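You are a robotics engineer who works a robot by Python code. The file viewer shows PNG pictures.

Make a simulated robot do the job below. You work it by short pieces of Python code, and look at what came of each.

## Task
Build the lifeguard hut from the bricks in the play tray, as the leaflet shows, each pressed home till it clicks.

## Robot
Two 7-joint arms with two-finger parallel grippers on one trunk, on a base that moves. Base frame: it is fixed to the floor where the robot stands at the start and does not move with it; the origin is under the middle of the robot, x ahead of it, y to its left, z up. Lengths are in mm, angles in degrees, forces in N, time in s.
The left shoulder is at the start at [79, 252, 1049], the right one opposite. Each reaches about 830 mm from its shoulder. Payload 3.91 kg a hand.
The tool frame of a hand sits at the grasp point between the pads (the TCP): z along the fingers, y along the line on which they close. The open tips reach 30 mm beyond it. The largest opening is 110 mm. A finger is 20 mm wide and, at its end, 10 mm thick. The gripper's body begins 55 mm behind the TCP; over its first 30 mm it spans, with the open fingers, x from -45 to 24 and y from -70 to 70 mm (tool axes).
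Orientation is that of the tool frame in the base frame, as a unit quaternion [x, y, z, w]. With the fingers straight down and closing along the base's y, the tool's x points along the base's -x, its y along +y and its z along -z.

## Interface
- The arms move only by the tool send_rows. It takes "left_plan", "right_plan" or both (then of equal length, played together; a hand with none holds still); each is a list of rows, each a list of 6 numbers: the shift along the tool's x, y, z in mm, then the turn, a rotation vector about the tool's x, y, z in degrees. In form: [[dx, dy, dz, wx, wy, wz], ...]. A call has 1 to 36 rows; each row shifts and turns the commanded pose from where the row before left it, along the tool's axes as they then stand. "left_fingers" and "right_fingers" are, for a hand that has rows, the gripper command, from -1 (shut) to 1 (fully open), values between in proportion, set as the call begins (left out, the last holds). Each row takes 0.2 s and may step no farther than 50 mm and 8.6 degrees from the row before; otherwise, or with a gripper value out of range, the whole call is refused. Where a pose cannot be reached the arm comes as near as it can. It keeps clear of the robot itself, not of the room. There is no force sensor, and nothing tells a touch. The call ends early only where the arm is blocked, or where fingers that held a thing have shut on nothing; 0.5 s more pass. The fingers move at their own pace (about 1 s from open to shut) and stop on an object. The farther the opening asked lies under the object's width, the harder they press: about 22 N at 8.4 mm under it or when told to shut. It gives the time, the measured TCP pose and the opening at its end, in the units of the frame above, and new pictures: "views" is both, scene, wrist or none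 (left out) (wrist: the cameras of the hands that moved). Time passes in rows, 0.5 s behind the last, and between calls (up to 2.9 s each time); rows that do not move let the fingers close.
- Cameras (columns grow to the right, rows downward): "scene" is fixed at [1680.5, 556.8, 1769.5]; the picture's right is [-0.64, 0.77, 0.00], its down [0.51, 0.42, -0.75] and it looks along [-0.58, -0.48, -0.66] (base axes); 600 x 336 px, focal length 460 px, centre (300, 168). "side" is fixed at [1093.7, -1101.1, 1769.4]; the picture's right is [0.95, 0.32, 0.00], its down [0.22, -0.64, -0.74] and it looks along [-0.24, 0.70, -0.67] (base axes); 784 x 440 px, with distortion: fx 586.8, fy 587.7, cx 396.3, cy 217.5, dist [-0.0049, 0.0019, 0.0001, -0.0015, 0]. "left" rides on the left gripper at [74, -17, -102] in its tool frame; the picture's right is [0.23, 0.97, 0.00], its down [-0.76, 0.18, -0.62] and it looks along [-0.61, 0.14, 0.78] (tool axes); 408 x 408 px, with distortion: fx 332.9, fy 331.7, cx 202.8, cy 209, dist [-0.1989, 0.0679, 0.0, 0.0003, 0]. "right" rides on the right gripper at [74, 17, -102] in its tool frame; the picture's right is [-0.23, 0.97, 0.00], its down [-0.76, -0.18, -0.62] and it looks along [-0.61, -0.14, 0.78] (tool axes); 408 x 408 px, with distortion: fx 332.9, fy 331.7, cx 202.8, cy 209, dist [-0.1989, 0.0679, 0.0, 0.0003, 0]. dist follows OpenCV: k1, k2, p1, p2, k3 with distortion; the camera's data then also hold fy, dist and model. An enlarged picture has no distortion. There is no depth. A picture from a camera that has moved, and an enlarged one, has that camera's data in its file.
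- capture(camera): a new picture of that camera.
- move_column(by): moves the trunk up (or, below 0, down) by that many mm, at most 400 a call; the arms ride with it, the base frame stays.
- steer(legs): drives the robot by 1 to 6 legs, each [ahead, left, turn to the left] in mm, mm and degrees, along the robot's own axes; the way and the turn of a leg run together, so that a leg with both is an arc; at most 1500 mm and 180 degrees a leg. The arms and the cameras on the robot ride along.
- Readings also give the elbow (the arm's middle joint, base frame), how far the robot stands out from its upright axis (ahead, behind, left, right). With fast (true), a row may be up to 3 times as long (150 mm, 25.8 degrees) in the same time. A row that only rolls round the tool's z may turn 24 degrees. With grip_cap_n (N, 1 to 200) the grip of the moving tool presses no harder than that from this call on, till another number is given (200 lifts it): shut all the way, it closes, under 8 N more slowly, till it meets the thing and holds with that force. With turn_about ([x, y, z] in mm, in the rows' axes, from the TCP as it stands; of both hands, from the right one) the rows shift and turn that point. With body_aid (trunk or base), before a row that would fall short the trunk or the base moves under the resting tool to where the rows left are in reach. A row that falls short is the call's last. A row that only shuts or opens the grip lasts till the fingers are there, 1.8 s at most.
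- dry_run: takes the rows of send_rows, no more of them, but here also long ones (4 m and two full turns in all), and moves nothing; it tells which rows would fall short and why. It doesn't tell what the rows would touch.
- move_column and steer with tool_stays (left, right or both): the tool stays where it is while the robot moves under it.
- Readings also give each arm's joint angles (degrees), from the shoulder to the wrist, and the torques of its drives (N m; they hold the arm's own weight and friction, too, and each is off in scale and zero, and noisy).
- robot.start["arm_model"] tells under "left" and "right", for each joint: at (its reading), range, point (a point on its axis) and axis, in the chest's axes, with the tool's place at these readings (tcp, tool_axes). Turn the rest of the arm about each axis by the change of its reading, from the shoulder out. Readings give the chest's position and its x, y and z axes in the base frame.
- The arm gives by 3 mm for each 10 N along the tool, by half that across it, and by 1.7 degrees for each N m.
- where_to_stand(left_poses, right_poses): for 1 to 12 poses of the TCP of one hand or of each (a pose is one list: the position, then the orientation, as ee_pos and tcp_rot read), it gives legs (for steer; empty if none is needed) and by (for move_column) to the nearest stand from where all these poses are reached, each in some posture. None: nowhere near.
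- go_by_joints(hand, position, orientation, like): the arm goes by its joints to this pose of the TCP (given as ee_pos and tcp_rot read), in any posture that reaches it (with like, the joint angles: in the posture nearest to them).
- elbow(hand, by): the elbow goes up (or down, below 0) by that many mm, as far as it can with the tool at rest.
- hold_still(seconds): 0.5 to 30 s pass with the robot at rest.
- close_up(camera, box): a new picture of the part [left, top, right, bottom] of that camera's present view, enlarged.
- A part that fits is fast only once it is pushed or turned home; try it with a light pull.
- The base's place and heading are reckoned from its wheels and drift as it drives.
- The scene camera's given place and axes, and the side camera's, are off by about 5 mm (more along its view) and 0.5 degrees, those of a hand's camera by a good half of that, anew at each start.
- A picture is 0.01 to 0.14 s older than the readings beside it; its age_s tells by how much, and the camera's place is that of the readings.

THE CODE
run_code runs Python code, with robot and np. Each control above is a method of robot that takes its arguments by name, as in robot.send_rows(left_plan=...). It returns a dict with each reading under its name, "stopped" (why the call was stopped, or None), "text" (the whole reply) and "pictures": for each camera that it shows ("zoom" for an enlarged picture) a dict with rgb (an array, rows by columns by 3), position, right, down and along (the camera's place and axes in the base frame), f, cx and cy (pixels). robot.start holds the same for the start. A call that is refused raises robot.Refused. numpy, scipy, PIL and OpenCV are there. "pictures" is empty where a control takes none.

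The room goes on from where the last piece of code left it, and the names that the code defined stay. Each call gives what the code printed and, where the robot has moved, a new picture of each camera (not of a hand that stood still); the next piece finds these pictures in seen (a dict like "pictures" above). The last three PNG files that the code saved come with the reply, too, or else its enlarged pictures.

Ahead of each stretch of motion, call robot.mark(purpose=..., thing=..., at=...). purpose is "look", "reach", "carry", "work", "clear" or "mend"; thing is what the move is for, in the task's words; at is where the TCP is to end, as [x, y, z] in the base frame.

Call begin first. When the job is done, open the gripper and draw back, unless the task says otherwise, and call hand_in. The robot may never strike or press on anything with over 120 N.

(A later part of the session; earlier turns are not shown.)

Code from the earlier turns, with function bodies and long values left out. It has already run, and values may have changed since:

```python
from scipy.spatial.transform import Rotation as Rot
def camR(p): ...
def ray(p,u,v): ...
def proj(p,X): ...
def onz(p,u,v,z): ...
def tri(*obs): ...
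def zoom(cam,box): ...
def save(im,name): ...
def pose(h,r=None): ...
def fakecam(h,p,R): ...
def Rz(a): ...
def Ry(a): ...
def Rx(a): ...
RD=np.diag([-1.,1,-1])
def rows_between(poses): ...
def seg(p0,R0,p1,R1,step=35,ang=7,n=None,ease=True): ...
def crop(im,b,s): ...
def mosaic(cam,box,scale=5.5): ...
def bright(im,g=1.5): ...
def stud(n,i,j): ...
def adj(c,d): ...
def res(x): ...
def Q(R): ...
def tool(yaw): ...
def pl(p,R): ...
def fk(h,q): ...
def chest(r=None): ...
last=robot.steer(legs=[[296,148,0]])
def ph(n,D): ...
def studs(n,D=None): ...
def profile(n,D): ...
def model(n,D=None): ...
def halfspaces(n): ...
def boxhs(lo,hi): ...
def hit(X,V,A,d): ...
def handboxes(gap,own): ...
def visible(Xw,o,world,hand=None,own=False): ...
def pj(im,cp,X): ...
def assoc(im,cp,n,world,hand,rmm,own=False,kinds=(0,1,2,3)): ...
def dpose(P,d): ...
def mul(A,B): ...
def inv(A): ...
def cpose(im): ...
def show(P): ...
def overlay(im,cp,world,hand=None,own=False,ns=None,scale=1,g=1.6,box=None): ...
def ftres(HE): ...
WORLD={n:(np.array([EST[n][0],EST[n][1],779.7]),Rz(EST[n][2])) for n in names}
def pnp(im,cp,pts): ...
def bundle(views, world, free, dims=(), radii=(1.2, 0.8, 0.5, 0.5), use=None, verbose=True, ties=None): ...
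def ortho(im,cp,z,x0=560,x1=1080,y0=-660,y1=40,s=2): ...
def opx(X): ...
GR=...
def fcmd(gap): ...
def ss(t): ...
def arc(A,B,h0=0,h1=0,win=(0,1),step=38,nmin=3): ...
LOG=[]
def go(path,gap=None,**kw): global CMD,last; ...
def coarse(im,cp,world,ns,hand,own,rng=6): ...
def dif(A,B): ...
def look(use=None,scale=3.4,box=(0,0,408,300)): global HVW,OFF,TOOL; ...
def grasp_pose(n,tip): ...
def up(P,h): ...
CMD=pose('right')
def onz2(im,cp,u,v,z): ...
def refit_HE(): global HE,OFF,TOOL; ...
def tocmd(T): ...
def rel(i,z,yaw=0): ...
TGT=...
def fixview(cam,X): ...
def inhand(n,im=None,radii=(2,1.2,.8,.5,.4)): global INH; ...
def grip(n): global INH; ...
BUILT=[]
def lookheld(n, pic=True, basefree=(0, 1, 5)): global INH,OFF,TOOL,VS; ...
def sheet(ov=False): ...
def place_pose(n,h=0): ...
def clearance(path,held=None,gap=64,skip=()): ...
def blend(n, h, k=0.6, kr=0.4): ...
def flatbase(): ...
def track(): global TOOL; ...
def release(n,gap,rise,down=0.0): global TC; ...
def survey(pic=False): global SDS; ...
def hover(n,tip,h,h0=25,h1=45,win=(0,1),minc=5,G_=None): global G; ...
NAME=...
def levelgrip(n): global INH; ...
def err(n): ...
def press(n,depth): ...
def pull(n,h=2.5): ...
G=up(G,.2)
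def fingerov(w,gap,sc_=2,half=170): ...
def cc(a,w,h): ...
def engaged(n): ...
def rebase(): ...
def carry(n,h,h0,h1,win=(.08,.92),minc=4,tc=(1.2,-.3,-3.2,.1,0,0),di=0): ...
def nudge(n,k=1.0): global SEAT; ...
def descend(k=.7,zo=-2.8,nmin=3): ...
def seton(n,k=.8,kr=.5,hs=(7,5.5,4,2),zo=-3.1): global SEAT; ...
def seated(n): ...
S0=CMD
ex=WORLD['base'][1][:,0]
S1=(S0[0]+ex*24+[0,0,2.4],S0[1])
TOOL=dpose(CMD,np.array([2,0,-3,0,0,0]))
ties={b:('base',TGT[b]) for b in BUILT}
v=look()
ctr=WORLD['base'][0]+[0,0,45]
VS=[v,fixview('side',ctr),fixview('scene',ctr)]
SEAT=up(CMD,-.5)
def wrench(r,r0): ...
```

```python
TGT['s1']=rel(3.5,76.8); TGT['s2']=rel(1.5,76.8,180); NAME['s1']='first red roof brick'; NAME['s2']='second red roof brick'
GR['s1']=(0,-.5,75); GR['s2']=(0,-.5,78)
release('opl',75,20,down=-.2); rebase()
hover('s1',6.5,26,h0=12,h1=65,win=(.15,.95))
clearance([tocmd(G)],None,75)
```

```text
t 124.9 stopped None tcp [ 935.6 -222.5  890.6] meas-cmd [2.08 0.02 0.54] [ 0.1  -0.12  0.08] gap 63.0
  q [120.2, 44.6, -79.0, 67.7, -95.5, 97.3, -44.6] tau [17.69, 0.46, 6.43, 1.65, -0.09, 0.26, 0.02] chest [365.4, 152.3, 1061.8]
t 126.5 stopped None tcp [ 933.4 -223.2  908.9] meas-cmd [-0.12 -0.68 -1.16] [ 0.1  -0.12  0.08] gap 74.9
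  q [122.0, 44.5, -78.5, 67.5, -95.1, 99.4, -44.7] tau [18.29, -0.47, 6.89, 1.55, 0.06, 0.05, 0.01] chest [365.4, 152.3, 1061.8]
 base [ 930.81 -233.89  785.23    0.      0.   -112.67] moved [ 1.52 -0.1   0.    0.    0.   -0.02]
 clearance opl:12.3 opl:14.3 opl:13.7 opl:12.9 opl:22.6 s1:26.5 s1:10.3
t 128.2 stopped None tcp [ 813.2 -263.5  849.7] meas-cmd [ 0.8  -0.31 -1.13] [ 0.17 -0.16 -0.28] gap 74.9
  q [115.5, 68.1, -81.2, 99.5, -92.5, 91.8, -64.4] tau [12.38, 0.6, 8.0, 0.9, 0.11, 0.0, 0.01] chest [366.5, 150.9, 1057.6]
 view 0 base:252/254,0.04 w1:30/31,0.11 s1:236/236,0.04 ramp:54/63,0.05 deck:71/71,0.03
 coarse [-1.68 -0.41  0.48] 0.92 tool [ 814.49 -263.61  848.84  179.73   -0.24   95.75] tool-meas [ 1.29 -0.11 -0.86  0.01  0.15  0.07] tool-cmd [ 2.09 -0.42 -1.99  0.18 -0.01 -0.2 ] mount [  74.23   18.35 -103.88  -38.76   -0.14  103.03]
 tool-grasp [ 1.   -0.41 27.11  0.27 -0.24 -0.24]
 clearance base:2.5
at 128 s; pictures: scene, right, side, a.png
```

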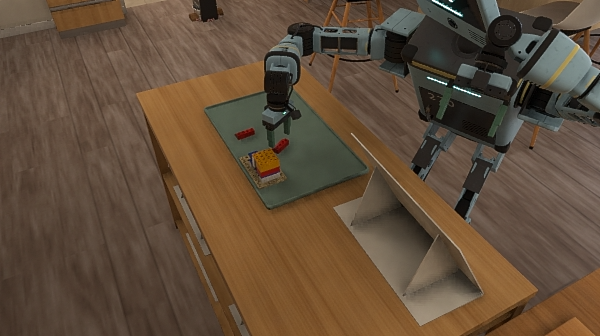

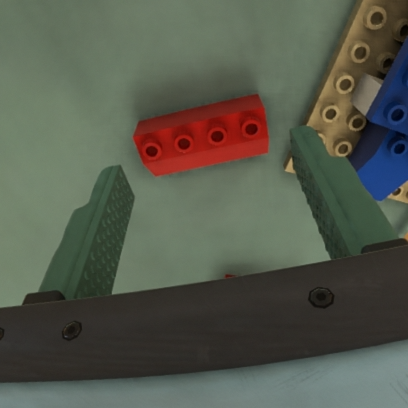

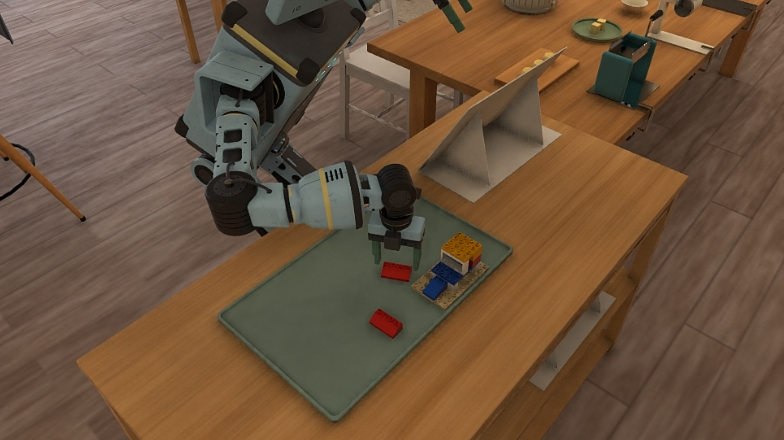

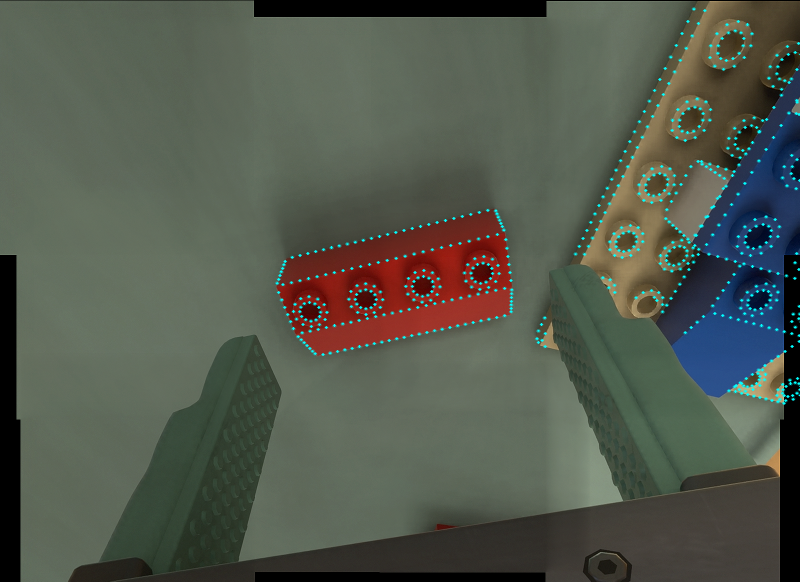

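```python
e=descend(k=1.0,zo=-2.8); assert np.linalg.norm(e[:2])<2.2 and -1.5<e[2]<1.5
levelgrip('s1')
carry('s1',10,125,35,win=(.2,.92),tc=(1.6,0,-2.8,0,0.1,-.2))
```

```text
t 129.2 stopped None tcp [ 813.9 -263.3  823.7] meas-cmd [ 2.5  -0.52 -0.83] [ 0.27 -0.09 -0.38] gap 74.9
  q [112.6, 68.0, -82.1, 99.4, -94.1, 88.6, -64.4] tau [12.03, 1.41, 8.14, 1.56, -0.07, -0.09, 0.08] chest [366.4, 150.9, 1057.7]
 view 0 base:170/171,0.03 w1:31/31,0.12 s1:236/236,0.06 ramp:18/20,0.07 deck:11/11,0.01
 coarse [ 2.03  0.05 -0.24] 0.9 tool [ 813.19 -263.86  821.81  179.81   -0.33   95.69] tool-meas [-0.71 -0.56 -1.89  0.09  0.07  0.01] tool-cmd [ 1.79 -1.07 -2.73  0.36 -0.02 -0.36] mount [  73.58   16.58 -103.33  -38.67   -0.    103.14]
 tool-grasp [-0.3  -0.66  0.07  0.35 -0.16 -0.3 ]
t 130.2 stopped None tcp [ 814.  -263.   823.5] meas-cmd [ 2.6  -0.22 -1.03] [ 0.19 -0.18  0.11] gap 62.6
  q [112.6, 68.0, -82.0, 99.4, -94.1, 88.6, -64.9] tau [12.59, 1.97, 7.92, 1.08, 0.06, 0.04, -0.03] chest [366.4, 151.0, 1057.7]
 view 0 s1:215/215,0.05
 in hand [  0.26   0.16 -36.27   0.1   -0.39  -0.03] 1.0
 held part [ 813.48 -263.88  785.54    0.29   -0.06  -84.34]
 clearance base:8.1 base:27.7 opl:26.8 opl:19.4 opl:23.4 opl:22.3 opl:13.8 opl:5.7
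t 132.3 stopped None tcp [ 937.2 -218.2  909.9] meas-cmd [ 2.07  0.77 -1.51] [-0.04  0.12  0.02] gap 62.6
  q [122.4, 43.7, -78.7, 66.8, -94.6, 99.3, -44.7] tau [17.91, -0.38, 6.78, 1.52, -0.09, -0.08, 0.01] chest [366.0, 151.7, 1059.8]
 view 0 s1:215/215,0.06
 in hand [  0.34   0.07 -36.43  -0.15  -0.33  -0.08] 1.0
 hand cam only: part-target [-0.48 -0.11  9.12  0.07 -0.    0.07] coarse [-0.83  0.21  0.24] 0.93
 view 0 base:433/443,0.07 w2:64/64,0.04 org:63/64,0.12 s1:215/215,0.06 ramp:52/55,0.07 red:64/64,0.06 opl:266/274,0.07 deck:54/54,0.04
 view 1 base:763/769,0.06 w1:65/66,0.29 w2:29/29,0.21 org:34/37,0.14 s1:142/159,0.13 s2:63/63,0.06 ramp:147/161,0.06 red:46/46,0.06 opl:102/112,0.21 deck:339/343,0.08 win:106/107,0.14
 view 2 base:645/693,0.08 w1:28/28,0.17 w2:76/77,0.19 org:93/95,0.24 s1:181/189,0.22 s2:53/53,0.10 ramp:22/22,0.04 red:95/95,0.14 opl:320/334,0.22 deck:148/150,0.10 win:40/40,0.15
 tool [ 936.92 -218.51  907.64  179.79   -0.34   67.47] tool-meas [-0.28 -0.31 -2.26  0.04 -0.04 -0.1 ] tool-cmd [ 1.79  0.46 -3.77 -0.    0.08 -0.08]
 base [ 930.78 -233.94  785.23    0.      0.   -112.67] moved [-0.02 -0.05  0.    0.    0.   -0.  ]
 PART-TARGET (model axes) [-0.7   0.05  9.53  0.23  0.07  0.16] in hand [  0.12   0.2  -36.08   0.02  -0.26   0.02]
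at 132 s; pictures: scene, right, side, a.png
```

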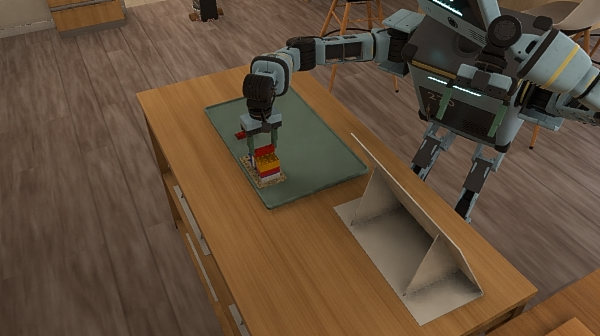

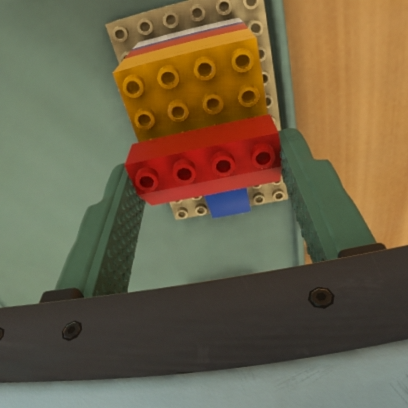

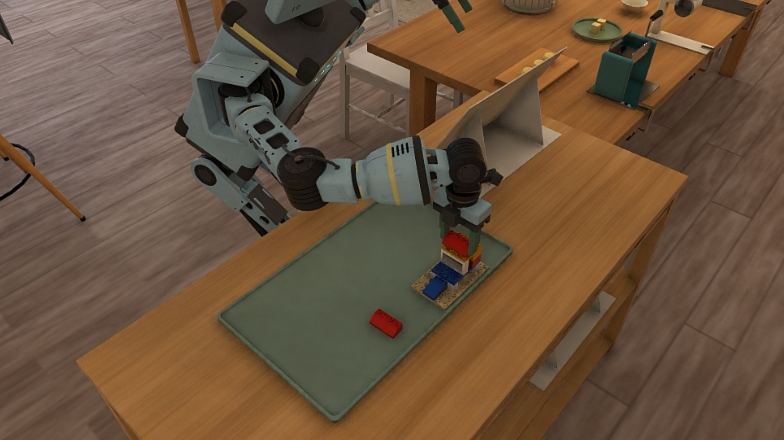

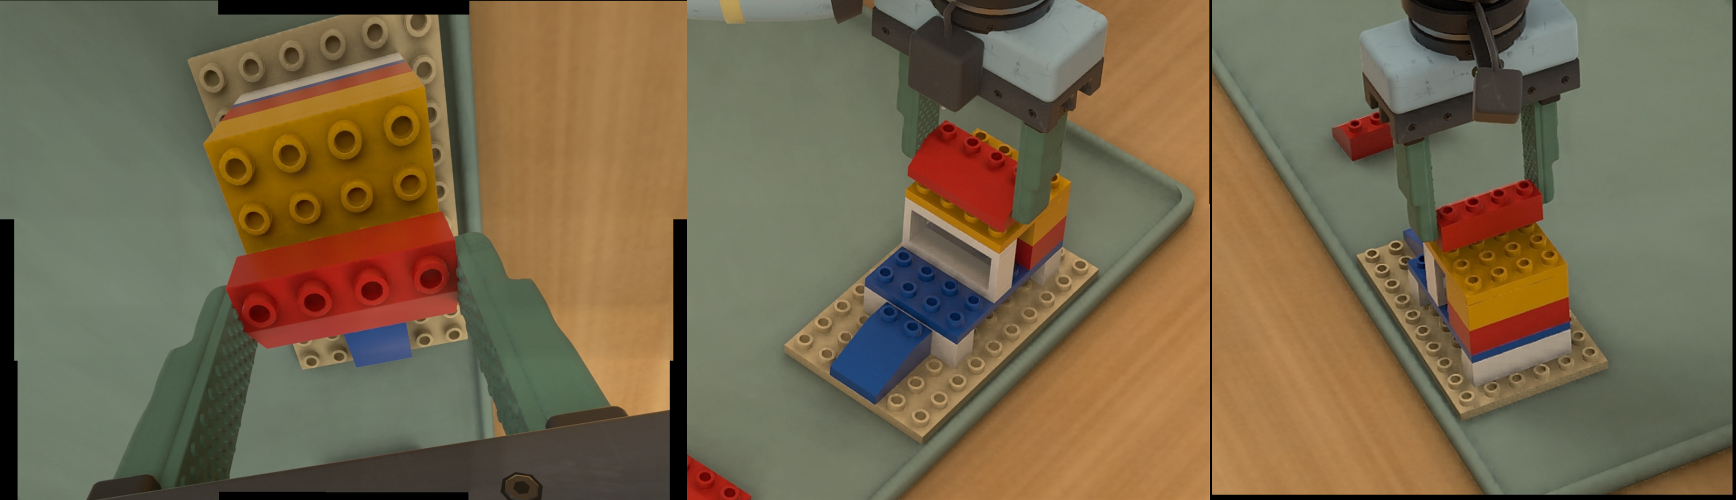

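```python
def pp(h,c=.06):
    # commanded pose h over the seat, tilted about the part against the arm's give
    P=up(SEAT,h); Rr=Rot.from_rotvec(np.array([.216,.976,0])*c*max(0,-h),degrees=True).as_matrix(); piv=P[0]-[0,0,15]
    return (piv+Rr@(P[0]-piv),Rr@P[1])
def press(n,depth):
    robot.mark(purpose='work',thing=NAME[n],at=place_pose(n)[0].tolist())
    h0=CMD[0][2]-SEAT[0][2]; m=max(2,int(np.ceil((h0+depth)/2.5)))
    go([pp(h) for h in np.linspace(h0,-depth,m+1)[1:]]); lookheld(n)
def pull(n,h=2.5):
    h0=CMD[0][2]-SEAT[0][2]
    go([pp(z) for z in (h0*.5,0,h)]); lookheld(n,basefree=range(6))
r_free=last
seton('s1',.8,.4,zo=-3.3)
if engaged('s1'):
    press('s1',18); print(wrench(last,r_free))
    if seated('s1'): pull('s1',2.3)
```

```text
t 133.3 stopped None tcp [ 936.5 -217.8  904.9] meas-cmd [1.56 1.68 1.49] [-0.05  0.02  0.02] gap 62.6
  q [121.8, 43.9, -78.8, 66.9, -94.8, 98.7, -44.8] tau [17.71, -1.11, 5.92, 1.38, 0.01, -0.23, 0.01] chest [365.7, 151.8, 1059.9]
 view 0 s1:214/215,0.05
 in hand [  0.36   0.07 -36.4   -0.13  -0.39  -0.09] 1.0
 hand cam only: part-target [ 0.2   0.01  3.32  0.17 -0.06  0.11] coarse [-0.79  0.96 -0.26] 0.88
 view 0 base:467/478,0.07 w2:64/64,0.04 org:64/64,0.11 s1:214/215,0.06 ramp:63/78,0.05 red:64/64,0.05 opl:268/272,0.06 deck:54/54,0.04
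 view 1 base:756/769,0.06 w1:66/66,0.27 w2:29/29,0.17 org:32/32,0.16 s1:136/149,0.14 s2:71/72,0.08 ramp:147/161,0.06 red:46/46,0.05 opl:82/82,0.20 deck:333/343,0.08 win:106/107,0.15
 view 2 base:654/693,0.08 w1:28/28,0.17 w2:76/77,0.22 org:88/95,0.25 s1:187/192,0.73 s2:44/44,0.08 ramp:14/14,0.04 red:95/95,0.16 opl:291/299,0.22 deck:145/148,0.10 win:36/36,0.15
 tool [ 936.7  -219.16  901.81  179.71   -0.35   67.54] tool-meas [ 0.2  -1.36 -3.09  0.02 -0.12  0.03] tool-cmd [ 1.76  0.31 -1.61 -0.03 -0.09  0.05]
 base [ 930.78 -233.97  785.23    0.      0.   -112.67] moved [-0.   -0.03  0.    0.    0.    0.01]
 PART-TARGET (model axes) [0.   0.12 3.67 0.35 0.01 0.22] in hand [  0.16   0.18 -36.1    0.06  -0.34   0.01]
t 135.4 stopped None tcp [ 937.3 -219.6  899.8] meas-cmd [ 2.09 -0.06 16.39] [ 0.32 -0.9   0.08] gap 62.7
  q [121.1, 43.5, -78.6, 65.8, -94.7, 98.3, -45.5] tau [3.85, -2.78, -2.16, 1.64, 0.37, -0.35, 0.0] chest [364.4, 153.0, 1059.4]
 view 0 s1:213/215,0.05
 in hand [  0.43   0.22 -35.33   0.34  -0.82   0.01] 1.0
 hand cam only: part-target [ 0.09  0.08 -0.15  0.27 -0.14  0.16] coarse [ 0.65 -0.47  0.  ] 0.94
 view 0 base:493/501,0.06 w2:64/64,0.04 org:63/64,0.11 s1:213/215,0.05 ramp:86/102,0.04 red:64/64,0.05 opl:268/272,0.06 deck:54/54,0.04
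 view 1 base:756/769,0.07 w1:66/66,0.28 w2:29/29,0.21 org:28/29,0.18 s1:119/130,0.14 s2:79/79,0.09 ramp:151/161,0.07 red:43/43,0.05 opl:73/74,0.17 deck:333/343,0.08 win:105/105,0.14
 view 2 base:646/693,0.09 w1:28/28,0.18 w2:76/77,0.22 org:90/95,0.27 s1:176/182,0.18 s2:39/39,0.11 ramp:16/16,0.06 red:95/95,0.11 opl:285/293,0.18 deck:145/145,0.09 win:32/32,0.16
 tool [ 936.97 -219.57  897.25 -179.91   -0.69   67.47] tool-meas [-0.33  0.03 -2.55 -0.12 -0.02 -0.1 ] tool-cmd [ 1.76 -0.03 13.84  0.2  -0.93 -0.02]
 base [ 930.89 -234.28  785.23    0.      0.   -112.68] moved [ 0.12 -0.31  0.    0.    0.   -0.01]
 PART-TARGET (model axes) [-0.05  0.18  0.09  0.32 -0.07  0.15] in hand [  0.29   0.3  -35.13   0.41  -0.76   0.01]
(array([  0.56,   3.68, -27.5 ,  -0.22,   0.04,   0.01]), array([-7.98, -1.67,  0.  ]))
t 136.3 stopped None tcp [ 935.8 -219.4  903.1] meas-cmd [ 0.86  0.08 -0.61] [0.39 0.18 0.08] gap 62.7
  q [121.5, 44.0, -78.5, 67.0, -94.7, 99.0, -44.8] tau [19.18, -0.53, 7.25, 1.75, -0.01, 0.08, 0.09] chest [366.6, 151.8, 1059.0]
 view 0 s1:213/215,0.05
 in hand [  0.39   0.24 -35.16   0.4   -0.57   0.06] 1.0
 base moved in side view [-1.57  0.89  1.48] 0.86581314
 hand cam only: part-target [ 0.07  0.1  -0.09  0.27 -0.12  0.21] coarse [-0.46  0.72 -0.25] 0.95
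 view 0 base:486/496,0.06 w2:64/64,0.04 org:61/64,0.10 s1:214/215,0.05 ramp:83/98,0.05 red:64/64,0.06 opl:267/272,0.06 deck:54/54,0.04
 view 1 base:756/768,0.05 w1:66/66,0.27 w2:28/29,0.20 org:27/29,0.13 s1:123/136,0.12 s2:72/73,0.09 ramp:149/161,0.06 red:43/43,0.09 opl:72/74,0.21 deck:337/343,0.07 win:103/105,0.11
 view 2 base:658/692,0.14 w1:28/28,0.20 w2:76/77,0.22 org:91/95,0.30 s1:177/182,0.17 s2:43/43,0.12 ramp:16/16,0.12 red:95/95,0.10 opl:285/293,0.21 deck:145/145,0.10 win:32/32,0.15
 tool [ 936.   -219.96  900.1  -179.81   -0.44   67.43] tool-meas [ 0.2  -0.56 -3.   -0.16  0.13 -0.14] tool-cmd [ 1.07 -0.48 -3.62  0.24  0.31 -0.05]
 base [ 929.76 -234.76  788.21   -0.05   -0.01 -112.72] moved [-1.13 -0.49  2.97  0.01  0.05 -0.04]
 PART-TARGET (model axes) [-0.06  0.14  0.11  0.27 -0.04  0.18] in hand [  0.26   0.28 -34.99   0.41  -0.5    0.03]
at 136 s; pictures: scene, right, side, a.png
```

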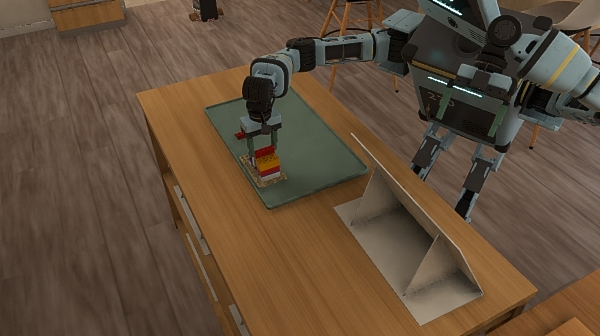

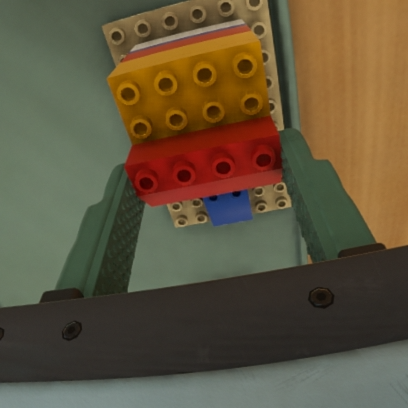

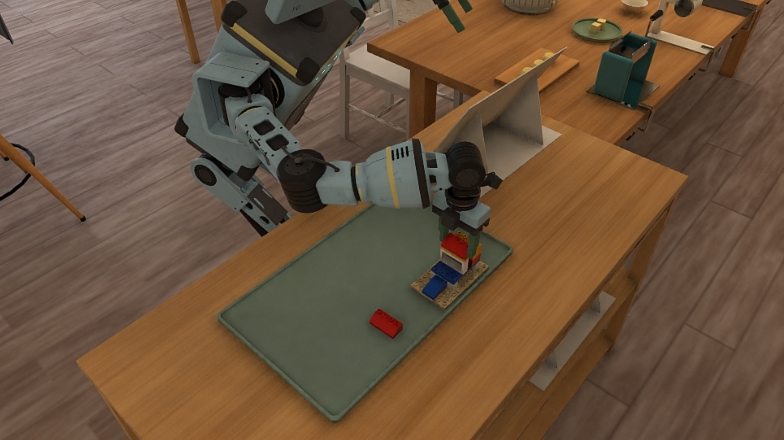

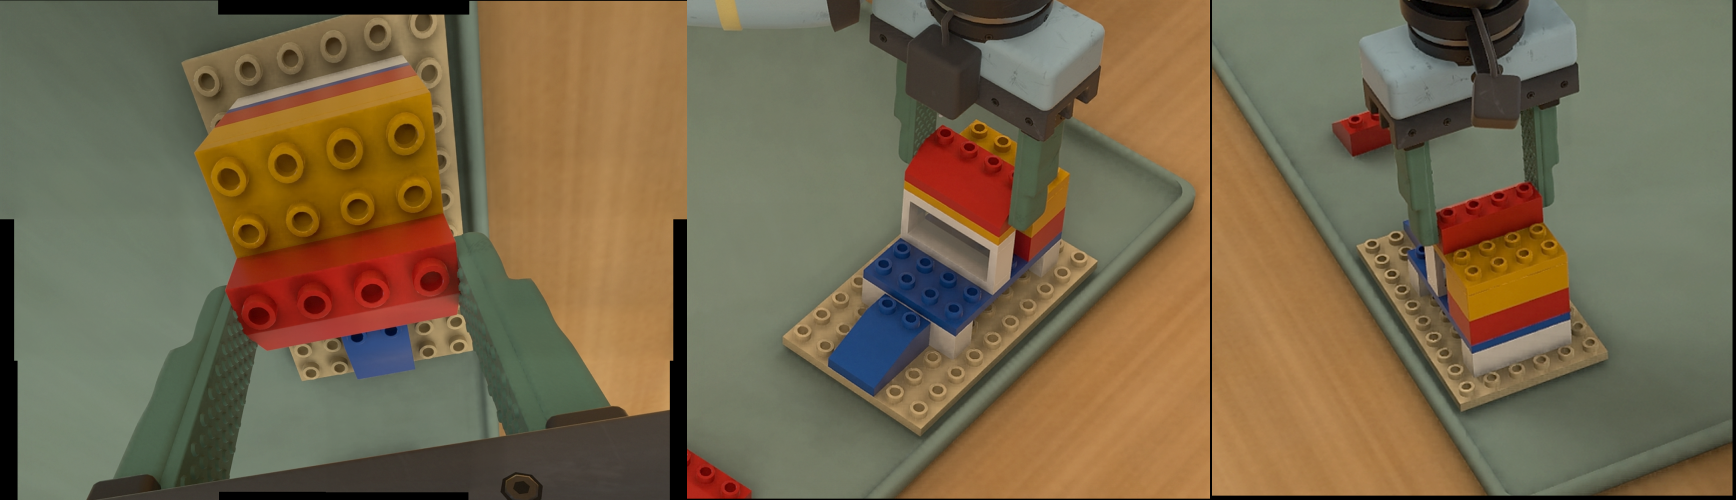

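```python
release('s1',78,30,down=-.8); rebase()
hover('s2',6,26,h0=15,h1=70)
```

```text
t 136.8 stopped None tcp [ 936.5 -217.5  900.9] meas-cmd [1.56 1.98 0.29] [0.39 0.18 0.08] gap 62.7
  q [121.3, 44.0, -78.5, 67.1, -94.7, 98.7, -44.8] tau [18.86, 0.57, 7.26, 1.77, 0.02, -0.04, 0.0] chest [366.8, 151.7, 1059.1]
t 138.5 stopped None tcp [ 935.2 -219.   931.6] meas-cmd [0.26 0.48 0.99] [-0.08 -0.14  0.08] gap 77.4
  q [124.1, 43.5, -77.8, 66.3, -94.5, 101.7, -44.9] tau [18.86, -1.0, 6.54, 1.18, -0.05, 0.06, -0.01] chest [366.7, 151.7, 1059.1]
 base [ 929.97 -234.23  785.23    0.      0.   -112.52] moved [0.21 0.53 0.   0.   0.   0.2 ]
 clearance s1:14.1 s1:16 s1:16.8 s1:17.8 s1:37.3 s1:68.5 s2:69.3 s2:49.3 s2:34.5 s2:20.8 s2:10.7
t 141.2 stopped None tcp [ 839.8 -403.   851.7] meas-cmd [1.32 0.43 1.37] [ 0.02  0.02 -0.02] gap 77.4
  q [115.7, 69.0, -80.5, 74.3, -93.4, 91.4, -65.1] tau [12.89, 2.0, 7.66, 1.53, -0.02, -0.09, 0.1] chest [366.1, 150.2, 1058.2]
 view 0 s2:236/236,0.04
 coarse [ 0.16 -0.48  0.25] 1.0 tool [ 840.03 -403.69  848.45  179.67   -0.07   70.11] tool-meas [ 0.23 -0.69 -3.25  0.17 -0.04 -0.1 ] tool-cmd [ 1.55 -0.26 -1.89  0.19 -0.02 -0.12] mount [  73.49   16.94 -101.93  -38.49   -0.19  103.19]
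 tool-grasp [ 0.48  0.22 27.21 -0.05 -0.33 -0.07]
at 141 s; pictures: scene, right, side, a.png
```

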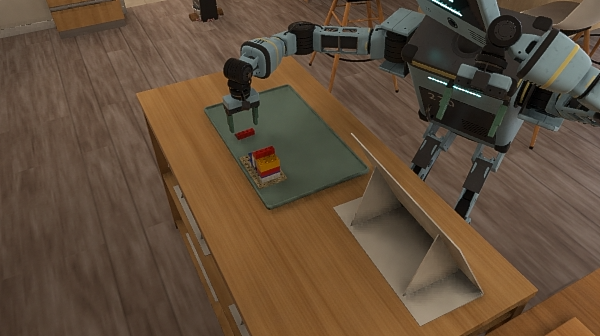

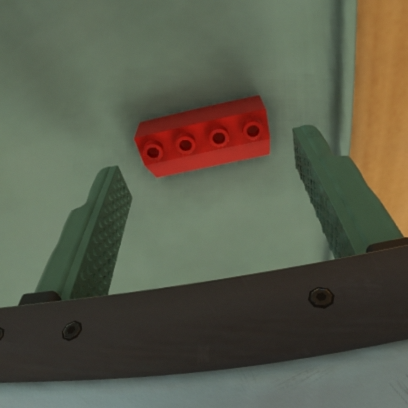

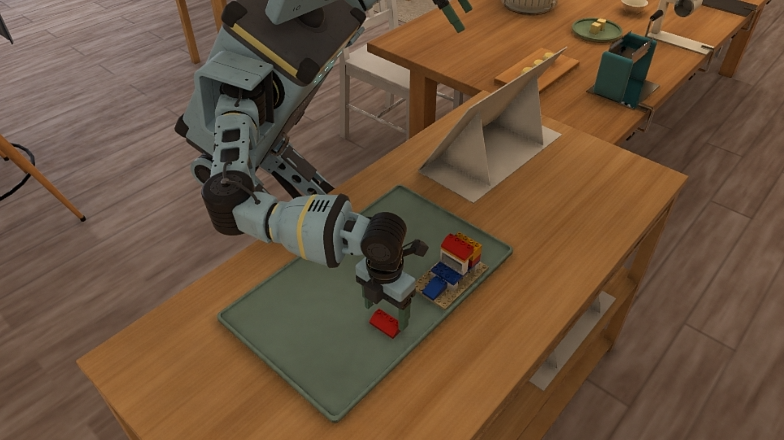

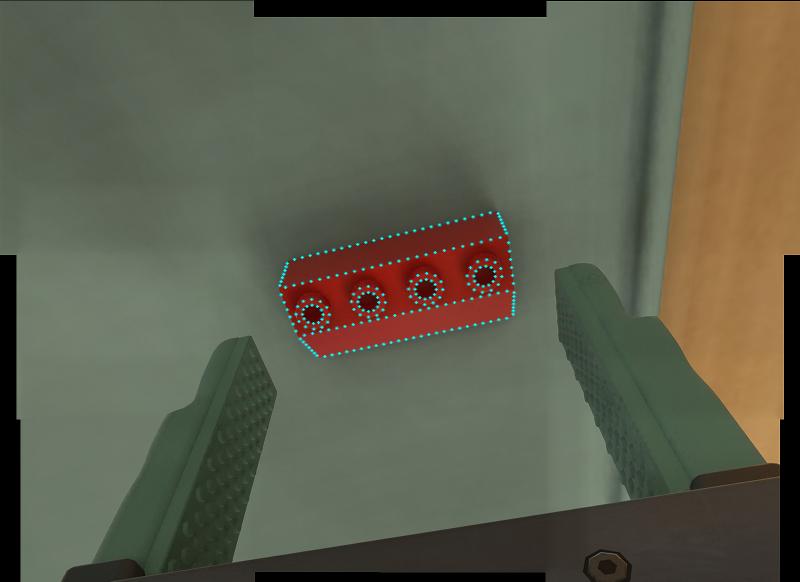

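```python
e=descend(k=.3,zo=-2.6); assert np.linalg.norm(e[:2])<2.2 and -1.5<e[2]<1.5
levelgrip('s2')
def arc_long(A,B,h0,h1,n,win):
    rv=Rot.from_matrix(B[1]@A[1].T); yaw=np.degrees(np.arctan2(*(rv.as_matrix()[[1,0],0]))); yaw=yaw-360 if yaw>0 else yaw
    rest=Rot.from_matrix(B[1]@(Rz(yaw)@A[1]).T).as_rotvec(degrees=True); z=np.array([0,0,1.]); C=[A[0],A[0]+z*h0,B[0]+z*h1,B[0]]; out=[]
    for i in range(1,n+1):
        t=i/n; s=.7*t+.3*ss(t); u=np.clip((t-win[0])/(win[1]-win[0]),0,1); u=.7*u+.3*ss(u)
        out.append(((1-s)**3*C[0]+3*s*(1-s)**2*C[1]+3*s*s*(1-s)*C[2]+s**3*C[3],Rot.from_rotvec(rest*u,degrees=True).as_matrix()@Rz(yaw*u)@A[1]))
    print('yaw',yaw,rest); return out
T=place_pose('s2',12); T=(T[0]-WORLD['base'][1][:,0]*6,T[1])
path=arc_long(CMD,dpose(T,-np.array([1.6,.2,-3.2,0,.1,-.1])),130,100,29,(.02,.9))
rw=np.array(rows_between([CMD]+path)); print(np.linalg.norm(rw[:,:3],axis=1).max(),np.linalg.norm(rw[:,3:],axis=1).max())
clearance(path,'s2',63); print(robot.dry_run(right_plan=rw.tolist())['text'])
save(seen['right']['rgb'][::4,::4],'a.png')
```

```text
t 142.1 stopped None tcp [ 838.9 -402.7  826.1] meas-cmd [0.56 0.8  2.27] [ 0.01 -0.11 -0.21] gap 77.4
  q [112.8, 68.8, -81.0, 73.9, -93.6, 88.1, -65.1] tau [12.66, 2.78, 7.41, 1.53, 0.05, -0.11, 0.0] chest [366.2, 150.2, 1058.2]
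 view 0 s2:234/236,0.05
 coarse [-1.35  0.14  0.48] 1.0 tool [ 840.08 -403.46  822.38  179.75   -0.19   69.98] tool-meas [ 1.18 -0.76 -3.72  0.31 -0.01 -0.07] tool-cmd [ 1.74  0.03 -1.46  0.31 -0.12 -0.28] mount [  73.26   18.32 -101.22  -38.52   -0.12  103.01]
 tool-grasp [ 0.53  0.45  1.14  0.09 -0.3  -0.2 ]
t 143.2 stopped None tcp [ 838.7 -402.8  826.1] meas-cmd [0.36 0.7  2.27] [ 0.1  -0.05 -0.05] gap 62.5
  q [112.8, 68.8, -81.0, 74.0, -93.6, 88.1, -65.2] tau [13.37, 2.2, 7.1, 1.27, 0.0, -0.05, 0.02] chest [366.1, 150.2, 1058.2]
 view 0 s2:213/214,0.04
 in hand [  0.88   0.15 -36.85  -0.08  -0.07   0.1 ] 0.99
 held part [ 840.11 -404.29  785.53    0.17    0.11 -109.93]
yaw -182.77460328864467 [-0.3   0.04  0.  ]
15.51573925356729 8.23416905014151
 clearance base:94.3 base:91.7 base:87.8 ramp:84 ramp:77.6 ramp:72.2 ramp:68.3 ramp:66.9 ramp:67 ramp:69.3 ramp:74.4 s1:66.3 s1:57.1 s1:49.4 s1:43 s1:38.5 s1:38.1 s1:39.2 s1:39.9 s1:38.7 s1:36.4 s1:33.1 s1:28.9 s1:23.8 s1:17.9 s1:11.5 s1:6 s1:4.8 s1:5.5
every row is in reach
at 143 s; pictures: scene, right, side, a.png
```

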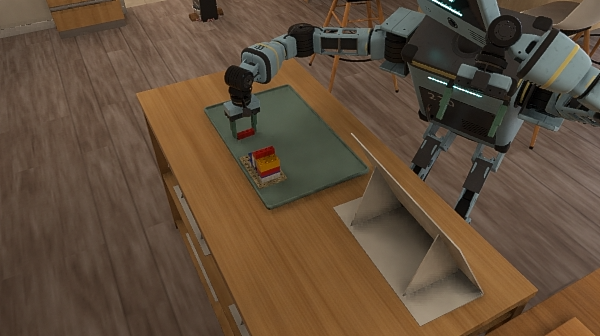

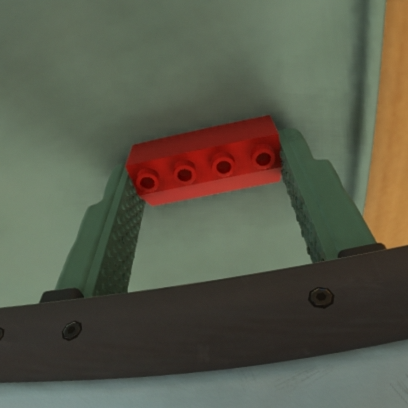

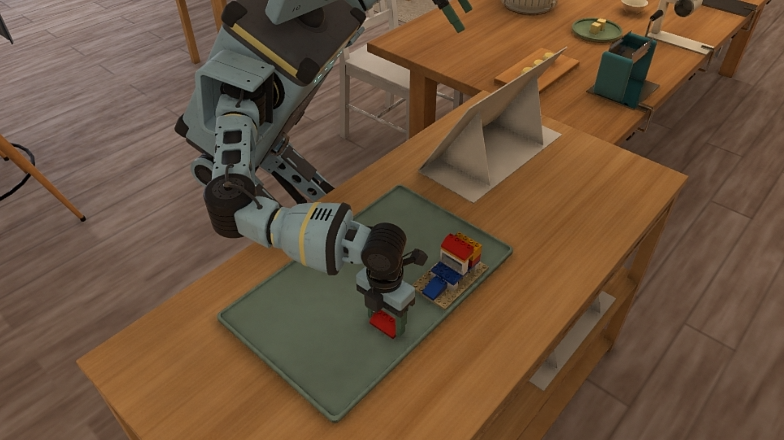

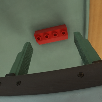

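```python
T=place_pose('s2',12); T=(T[0]-WORLD['base'][1][:,0]*7.5,T[1])
path=arc_long(CMD,dpose(T,-np.array([1.6,.2,-3.2,0,.1,-.1])),130,100,29,(.02,.9))
assert clearance(path,'s2',63)>5
robot.mark(purpose='carry',thing=NAME['s2'],at=place_pose('s2')[0].tolist())
go(path); lookheld('s2')
```

```text
yaw -182.77460328864467 [-0.3   0.04  0.  ]
 clearance base:94.3 base:91.7 base:87.7 ramp:84 ramp:77.6 ramp:72.1 ramp:68.2 ramp:66.8 ramp:66.8 ramp:69.2 ramp:74.3 s1:65.8 s1:56.6 s1:48.9 s1:42.5 s1:38.3 s1:37.9 s1:39.2 s1:39.9 s1:38.7 s1:36.4 s1:33.1 s1:28.9 s1:23.8 s1:17.9 s1:11.7 s1:7.1 s1:6.2 s1:7
t 149.4 stopped None tcp [ 952.5 -183.6  915.2] meas-cmd [2.88 0.39 0.82] [0.08 0.21 0.09] gap 62.5
  q [122.2, 37.7, -76.7, 62.6, -96.4, 101.5, 136.8] tau [18.63, -0.06, 6.71, 1.66, -0.04, -0.09, -0.03] chest [366.2, 150.2, 1058.2]
 view 0 s2:210/214,0.04
 in hand [  0.82   0.11 -36.86  -0.15  -0.04   0.03] 1.0
 hand cam only: part-target [ 8.18 -0.17 13.13  0.35  0.3  -0.  ] coarse [ 2.13 -1.15  0.22] 0.8
 view 0 base:124/127,0.06 s1:223/226,0.05 s2:211/214,0.05 opl:130/132,0.06 deck:88/88,0.07 win:80/80,0.05
 view 1 base:759/769,0.07 w1:64/66,0.24 w2:28/29,0.23 org:40/42,0.15 s1:227/237,0.09 s2:188/193,0.14 ramp:149/161,0.07 red:46/46,0.06 opl:111/113,0.17 deck:335/343,0.08 win:106/107,0.14
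 view 2 base:659/693,0.08 w1:28/28,0.17 w2:77/77,0.25 org:88/91,0.23 s1:99/99,0.23 s2:158/174,0.13 ramp:28/28,0.04 red:95/95,0.14 opl:79/85,0.38 deck:149/150,0.11 win:42/42,0.15
 tool [ 951.81 -183.16  912.15  179.5    -0.32 -112.56] tool-meas [-0.69  0.44 -3.05 -0.11  0.17 -0.13] tool-cmd [ 2.19  0.83 -2.23 -0.03  0.38 -0.04]
 base [ 929.97 -234.24  785.23    0.      0.   -112.52] moved [-0.01 -0.    0.    0.    0.   -0.  ]
 PART-TARGET (model axes) [ 8.14 -0.22 13.31  0.32  0.32 -0.05] in hand [  0.8    0.07 -36.81  -0.18  -0.01  -0.01]
at 149 s; pictures: scene, right, side, a.png
```

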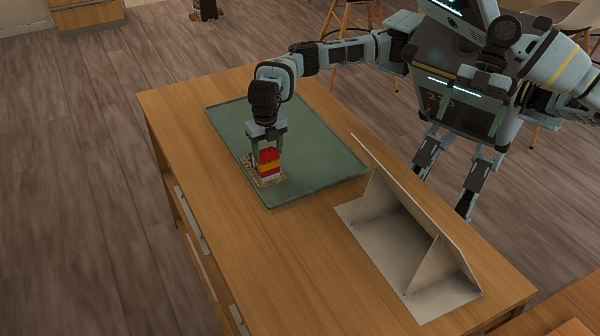

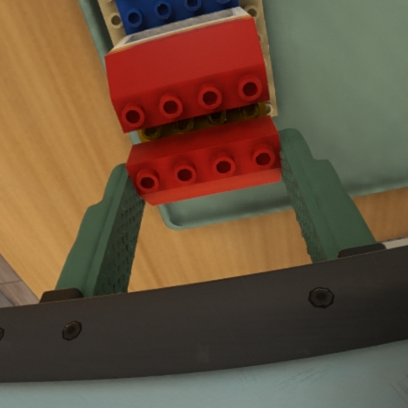

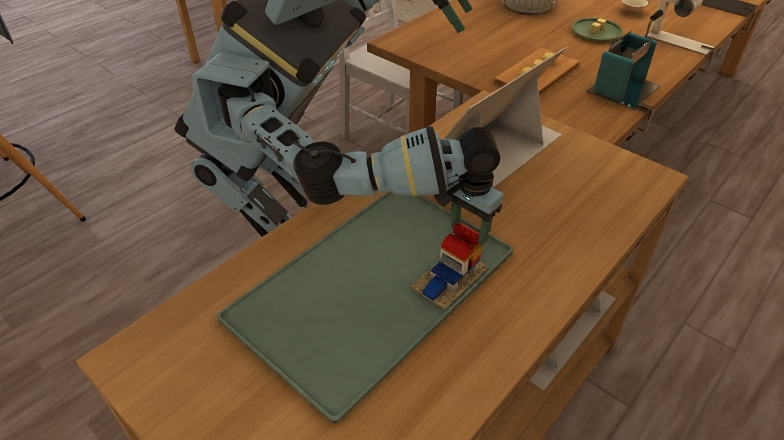

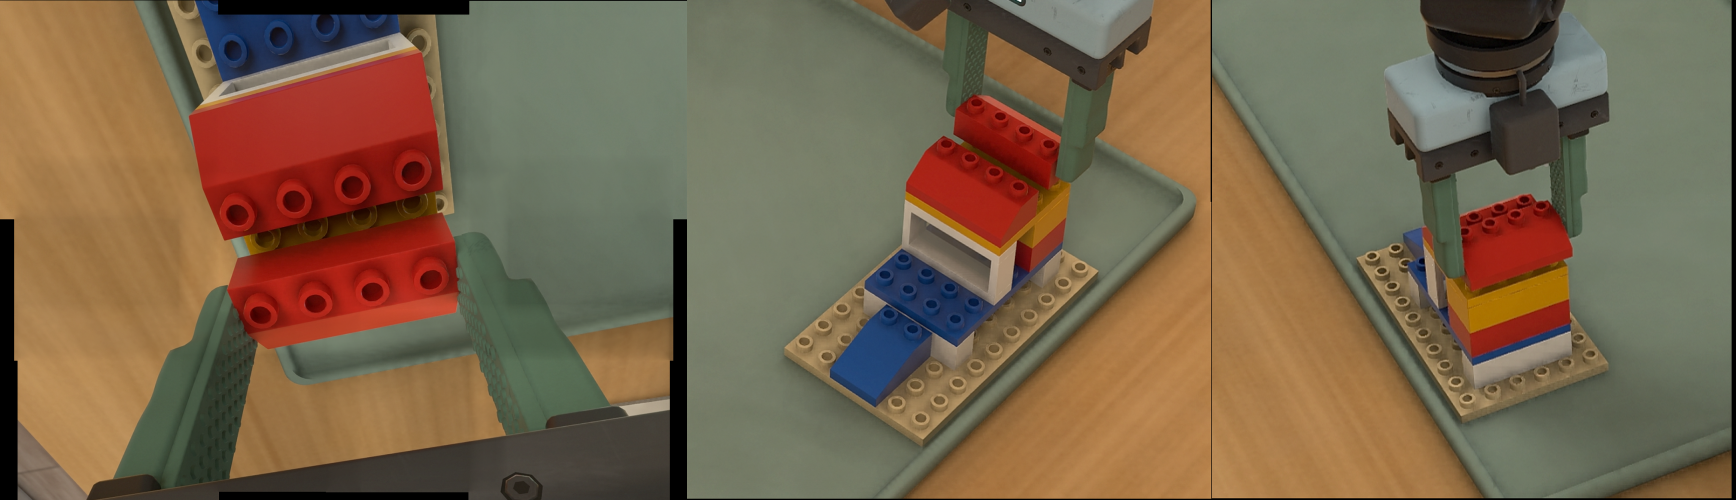

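```python
r_free=last
tc=dif(TOOL,CMD); A=blend('s2',5,1.0,.5); SEAT=(A[0]+tc[:3]-[1.7,.75,-3.2]-[0,0,5],A[1])
A=up(SEAT,6.5); mid=seg(*CMD,*A,n=2,ease=False)[0]
go([mid,A,up(SEAT,5.2),up(SEAT,3.7),up(SEAT,2)]); lookheld('s2')
if engaged('s2'):
    press('s2',18); print(wrench(last,r_free))
```

```text
t 150.6 stopped None tcp [ 949.4 -191.9  906.5] meas-cmd [ 2.75 -0.5   2.46] [0.34 0.1  0.06] gap 62.5
  q [121.1, 39.3, -76.5, 63.8, -96.4, 100.2, 136.4] tau [17.55, -0.2, 6.09, 2.38, 0.0, -0.02, 0.11] chest [366.0, 150.3, 1058.2]
 view 0 s2:187/215,0.03
 in hand [  0.75   0.14 -36.76  -0.09  -0.     0.04] 1.0
 hand cam only: part-target [-0.32 -0.94  4.5   0.2  -0.26  0.03] coarse [-0.37 -0.5  -0.5 ] 0.82
 view 0 base:144/149,0.10 s1:220/226,0.05 s2:178/179,0.04 opl:54/54,0.04 deck:142/142,0.07 win:80/80,0.05
 view 1 base:755/769,0.06 w1:66/66,0.24 w2:29/29,0.18 org:32/33,0.17 s1:211/237,0.08 s2:160/163,0.08 ramp:147/161,0.07 red:46/46,0.06 opl:89/90,0.15 deck:334/343,0.08 win:107/107,0.14
 view 2 base:656/693,0.09 w1:27/28,0.11 w2:76/77,0.25 org:85/89,0.23 s1:103/104,0.22 s2:155/175,0.12 ramp:26/26,0.04 red:95/95,0.14 opl:68/71,0.46 deck:149/150,0.13 win:31/31,0.12
 tool [ 949.08 -191.55  903.34  179.7     0.27 -112.55] tool-meas [-0.32  0.35 -3.16  0.01  0.08 -0.12] tool-cmd [ 2.43 -0.15 -0.7   0.35  0.18 -0.06]
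 base [ 929.98 -234.24  785.23    0.      0.   -112.53] moved [ 0.02 -0.01  0.    0.    0.   -0.01]
 PART-TARGET (model axes) [-0.21 -1.1   4.41 -0.03 -0.34 -0.12] in hand [  0.87  -0.01 -36.9   -0.33  -0.08  -0.09]
at 151 s; pictures: scene, right, side, a.png
```

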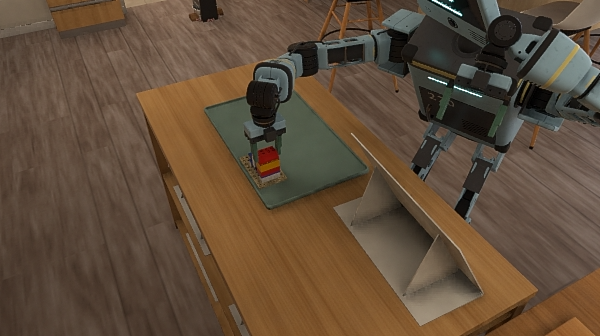

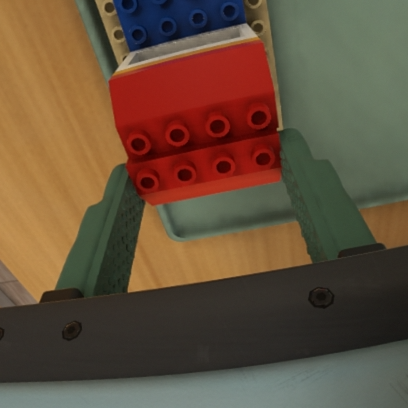

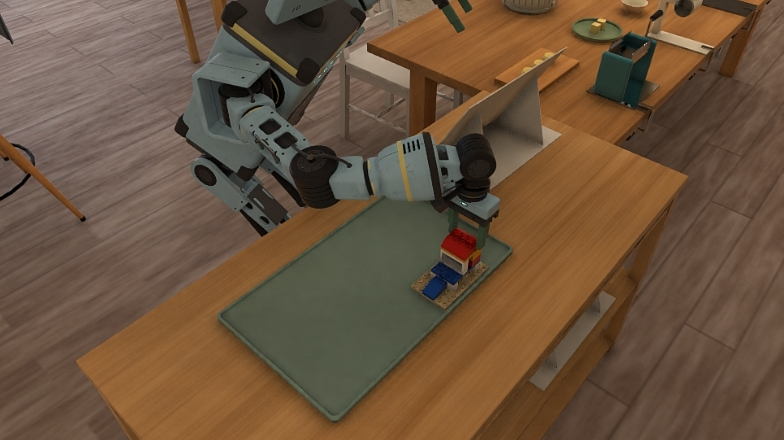

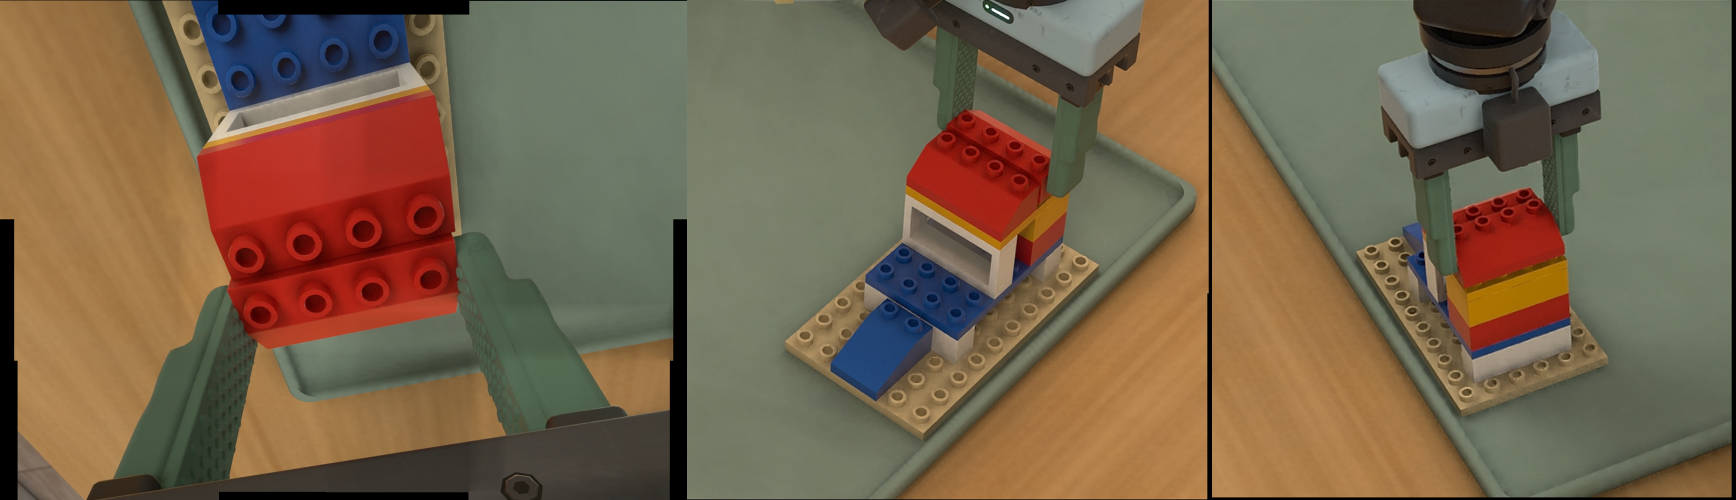

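```python
nudge('s2',.8)
if engaged('s2'):
    press('s2',18); print(wrench(last,r_free))
```

```text
t 151.5 stopped None tcp [ 947.  -190.6  905.7] meas-cmd [1.09 0.31 1.66] [ 0.28  0.19 -0.04] gap 62.5
  q [121.1, 39.4, -76.5, 64.3, -96.5, 100.2, 136.7] tau [18.5, 0.28, 6.44, 1.82, 0.0, -0.09, 0.07] chest [366.1, 150.2, 1058.2]
 view 0 s2:188/215,0.03
 in hand [  0.77   0.12 -36.79  -0.14  -0.01   0.01] 1.0
 hand cam only: part-target [-0.08  0.1   3.98  0.12 -0.14  0.09] coarse [-2.04 -0.07 -0.98] 0.82
 view 0 base:147/150,0.08 s1:220/226,0.04 s2:178/179,0.04 opl:54/54,0.04 deck:141/143,0.07 win:80/80,0.06
 view 1 base:758/769,0.06 w1:66/66,0.26 w2:29/29,0.19 org:34/34,0.16 s1:222/237,0.08 s2:160/163,0.08 ramp:147/161,0.07 red:46/46,0.05 opl:89/90,0.14 deck:336/343,0.07 win:106/107,0.14
 view 2 base:651/693,0.08 w1:28/28,0.19 w2:77/77,0.20 org:85/88,0.23 s1:103/104,0.22 s2:153/175,0.15 ramp:27/27,0.04 red:95/95,0.17 opl:66/70,0.44 deck:148/150,0.10 win:32/32,0.10
 tool [ 948.32 -190.57  902.85  179.73    0.15 -112.55] tool-meas [ 1.32  0.03 -2.85 -0.05 -0.   -0.12] tool-cmd [ 2.41  0.34 -1.2   0.23  0.19 -0.16]
 base [ 930.03 -233.91  785.23    0.      0.   -112.62] moved [ 0.04  0.33  0.    0.    0.   -0.1 ]
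 PART-TARGET (model axes) [-0.04 -0.    3.98 -0.01 -0.21 -0.  ] in hand [  0.82   0.03 -36.84  -0.27  -0.06  -0.08]
t 153.5 stopped None tcp [ 947.9 -191.5  900.5] meas-cmd [ 1.72 -0.53 16.46] [ 0.01 -0.6  -0.04] gap 62.5
  q [120.5, 38.9, -76.6, 63.2, -96.7, 100.0, 136.2] tau [4.4, -1.72, -2.0, 1.06, 0.34, 0.04, 0.05] chest [363.8, 152.6, 1057.8]
 view 0 s2:191/214,0.04
 in hand [  0.88   0.05 -36.51  -0.34  -0.08   0.02] 1.0
 hand cam only: part-target [ 0.02  0.06  0.01  0.14 -0.11  0.07] coarse [ 0.74 -1.69 -0.77] 0.83
 view 0 base:146/149,0.10 s1:220/226,0.05 s2:172/174,0.04 opl:54/54,0.06 deck:147/148,0.07 win:80/80,0.05
 view 1 base:760/769,0.07 w1:66/66,0.26 w2:29/29,0.21 org:31/31,0.16 s1:214/237,0.08 s2:150/153,0.07 ramp:147/161,0.06 red:46/46,0.06 opl:88/88,0.18 deck:337/343,0.07 win:107/107,0.13
 view 2 base:656/693,0.09 w1:28/28,0.11 w2:75/77,0.23 org:79/84,0.31 s1:118/118,0.22 s2:161/175,0.08 ramp:24/24,0.05 red:95/95,0.12 opl:59/64,0.35 deck:143/145,0.11 win:26/26,0.15
 tool [ 948.42 -190.49  898.61  179.52    0.06 -112.56] tool-meas [ 0.52  1.01 -1.89 -0.02 -0.02 -0.13] tool-cmd [ 2.24  0.48 14.57 -0.01 -0.63 -0.17]
 base [ 930.04 -233.85  785.23    0.      0.   -112.61] moved [0.02 0.07 0.   0.   0.   0.02]
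 PART-TARGET (model axes) [ 0.02 -0.01  0.06  0.03 -0.17 -0.01] in hand [  0.89  -0.02 -36.51  -0.45  -0.11  -0.06]
(array([  0.55,   2.61, -26.43,  -0.26,   0.46,  -0.07]), array([-15.84,  12.12,   0.  ]))
at 154 s; pictures: scene, right, side, a.png
```

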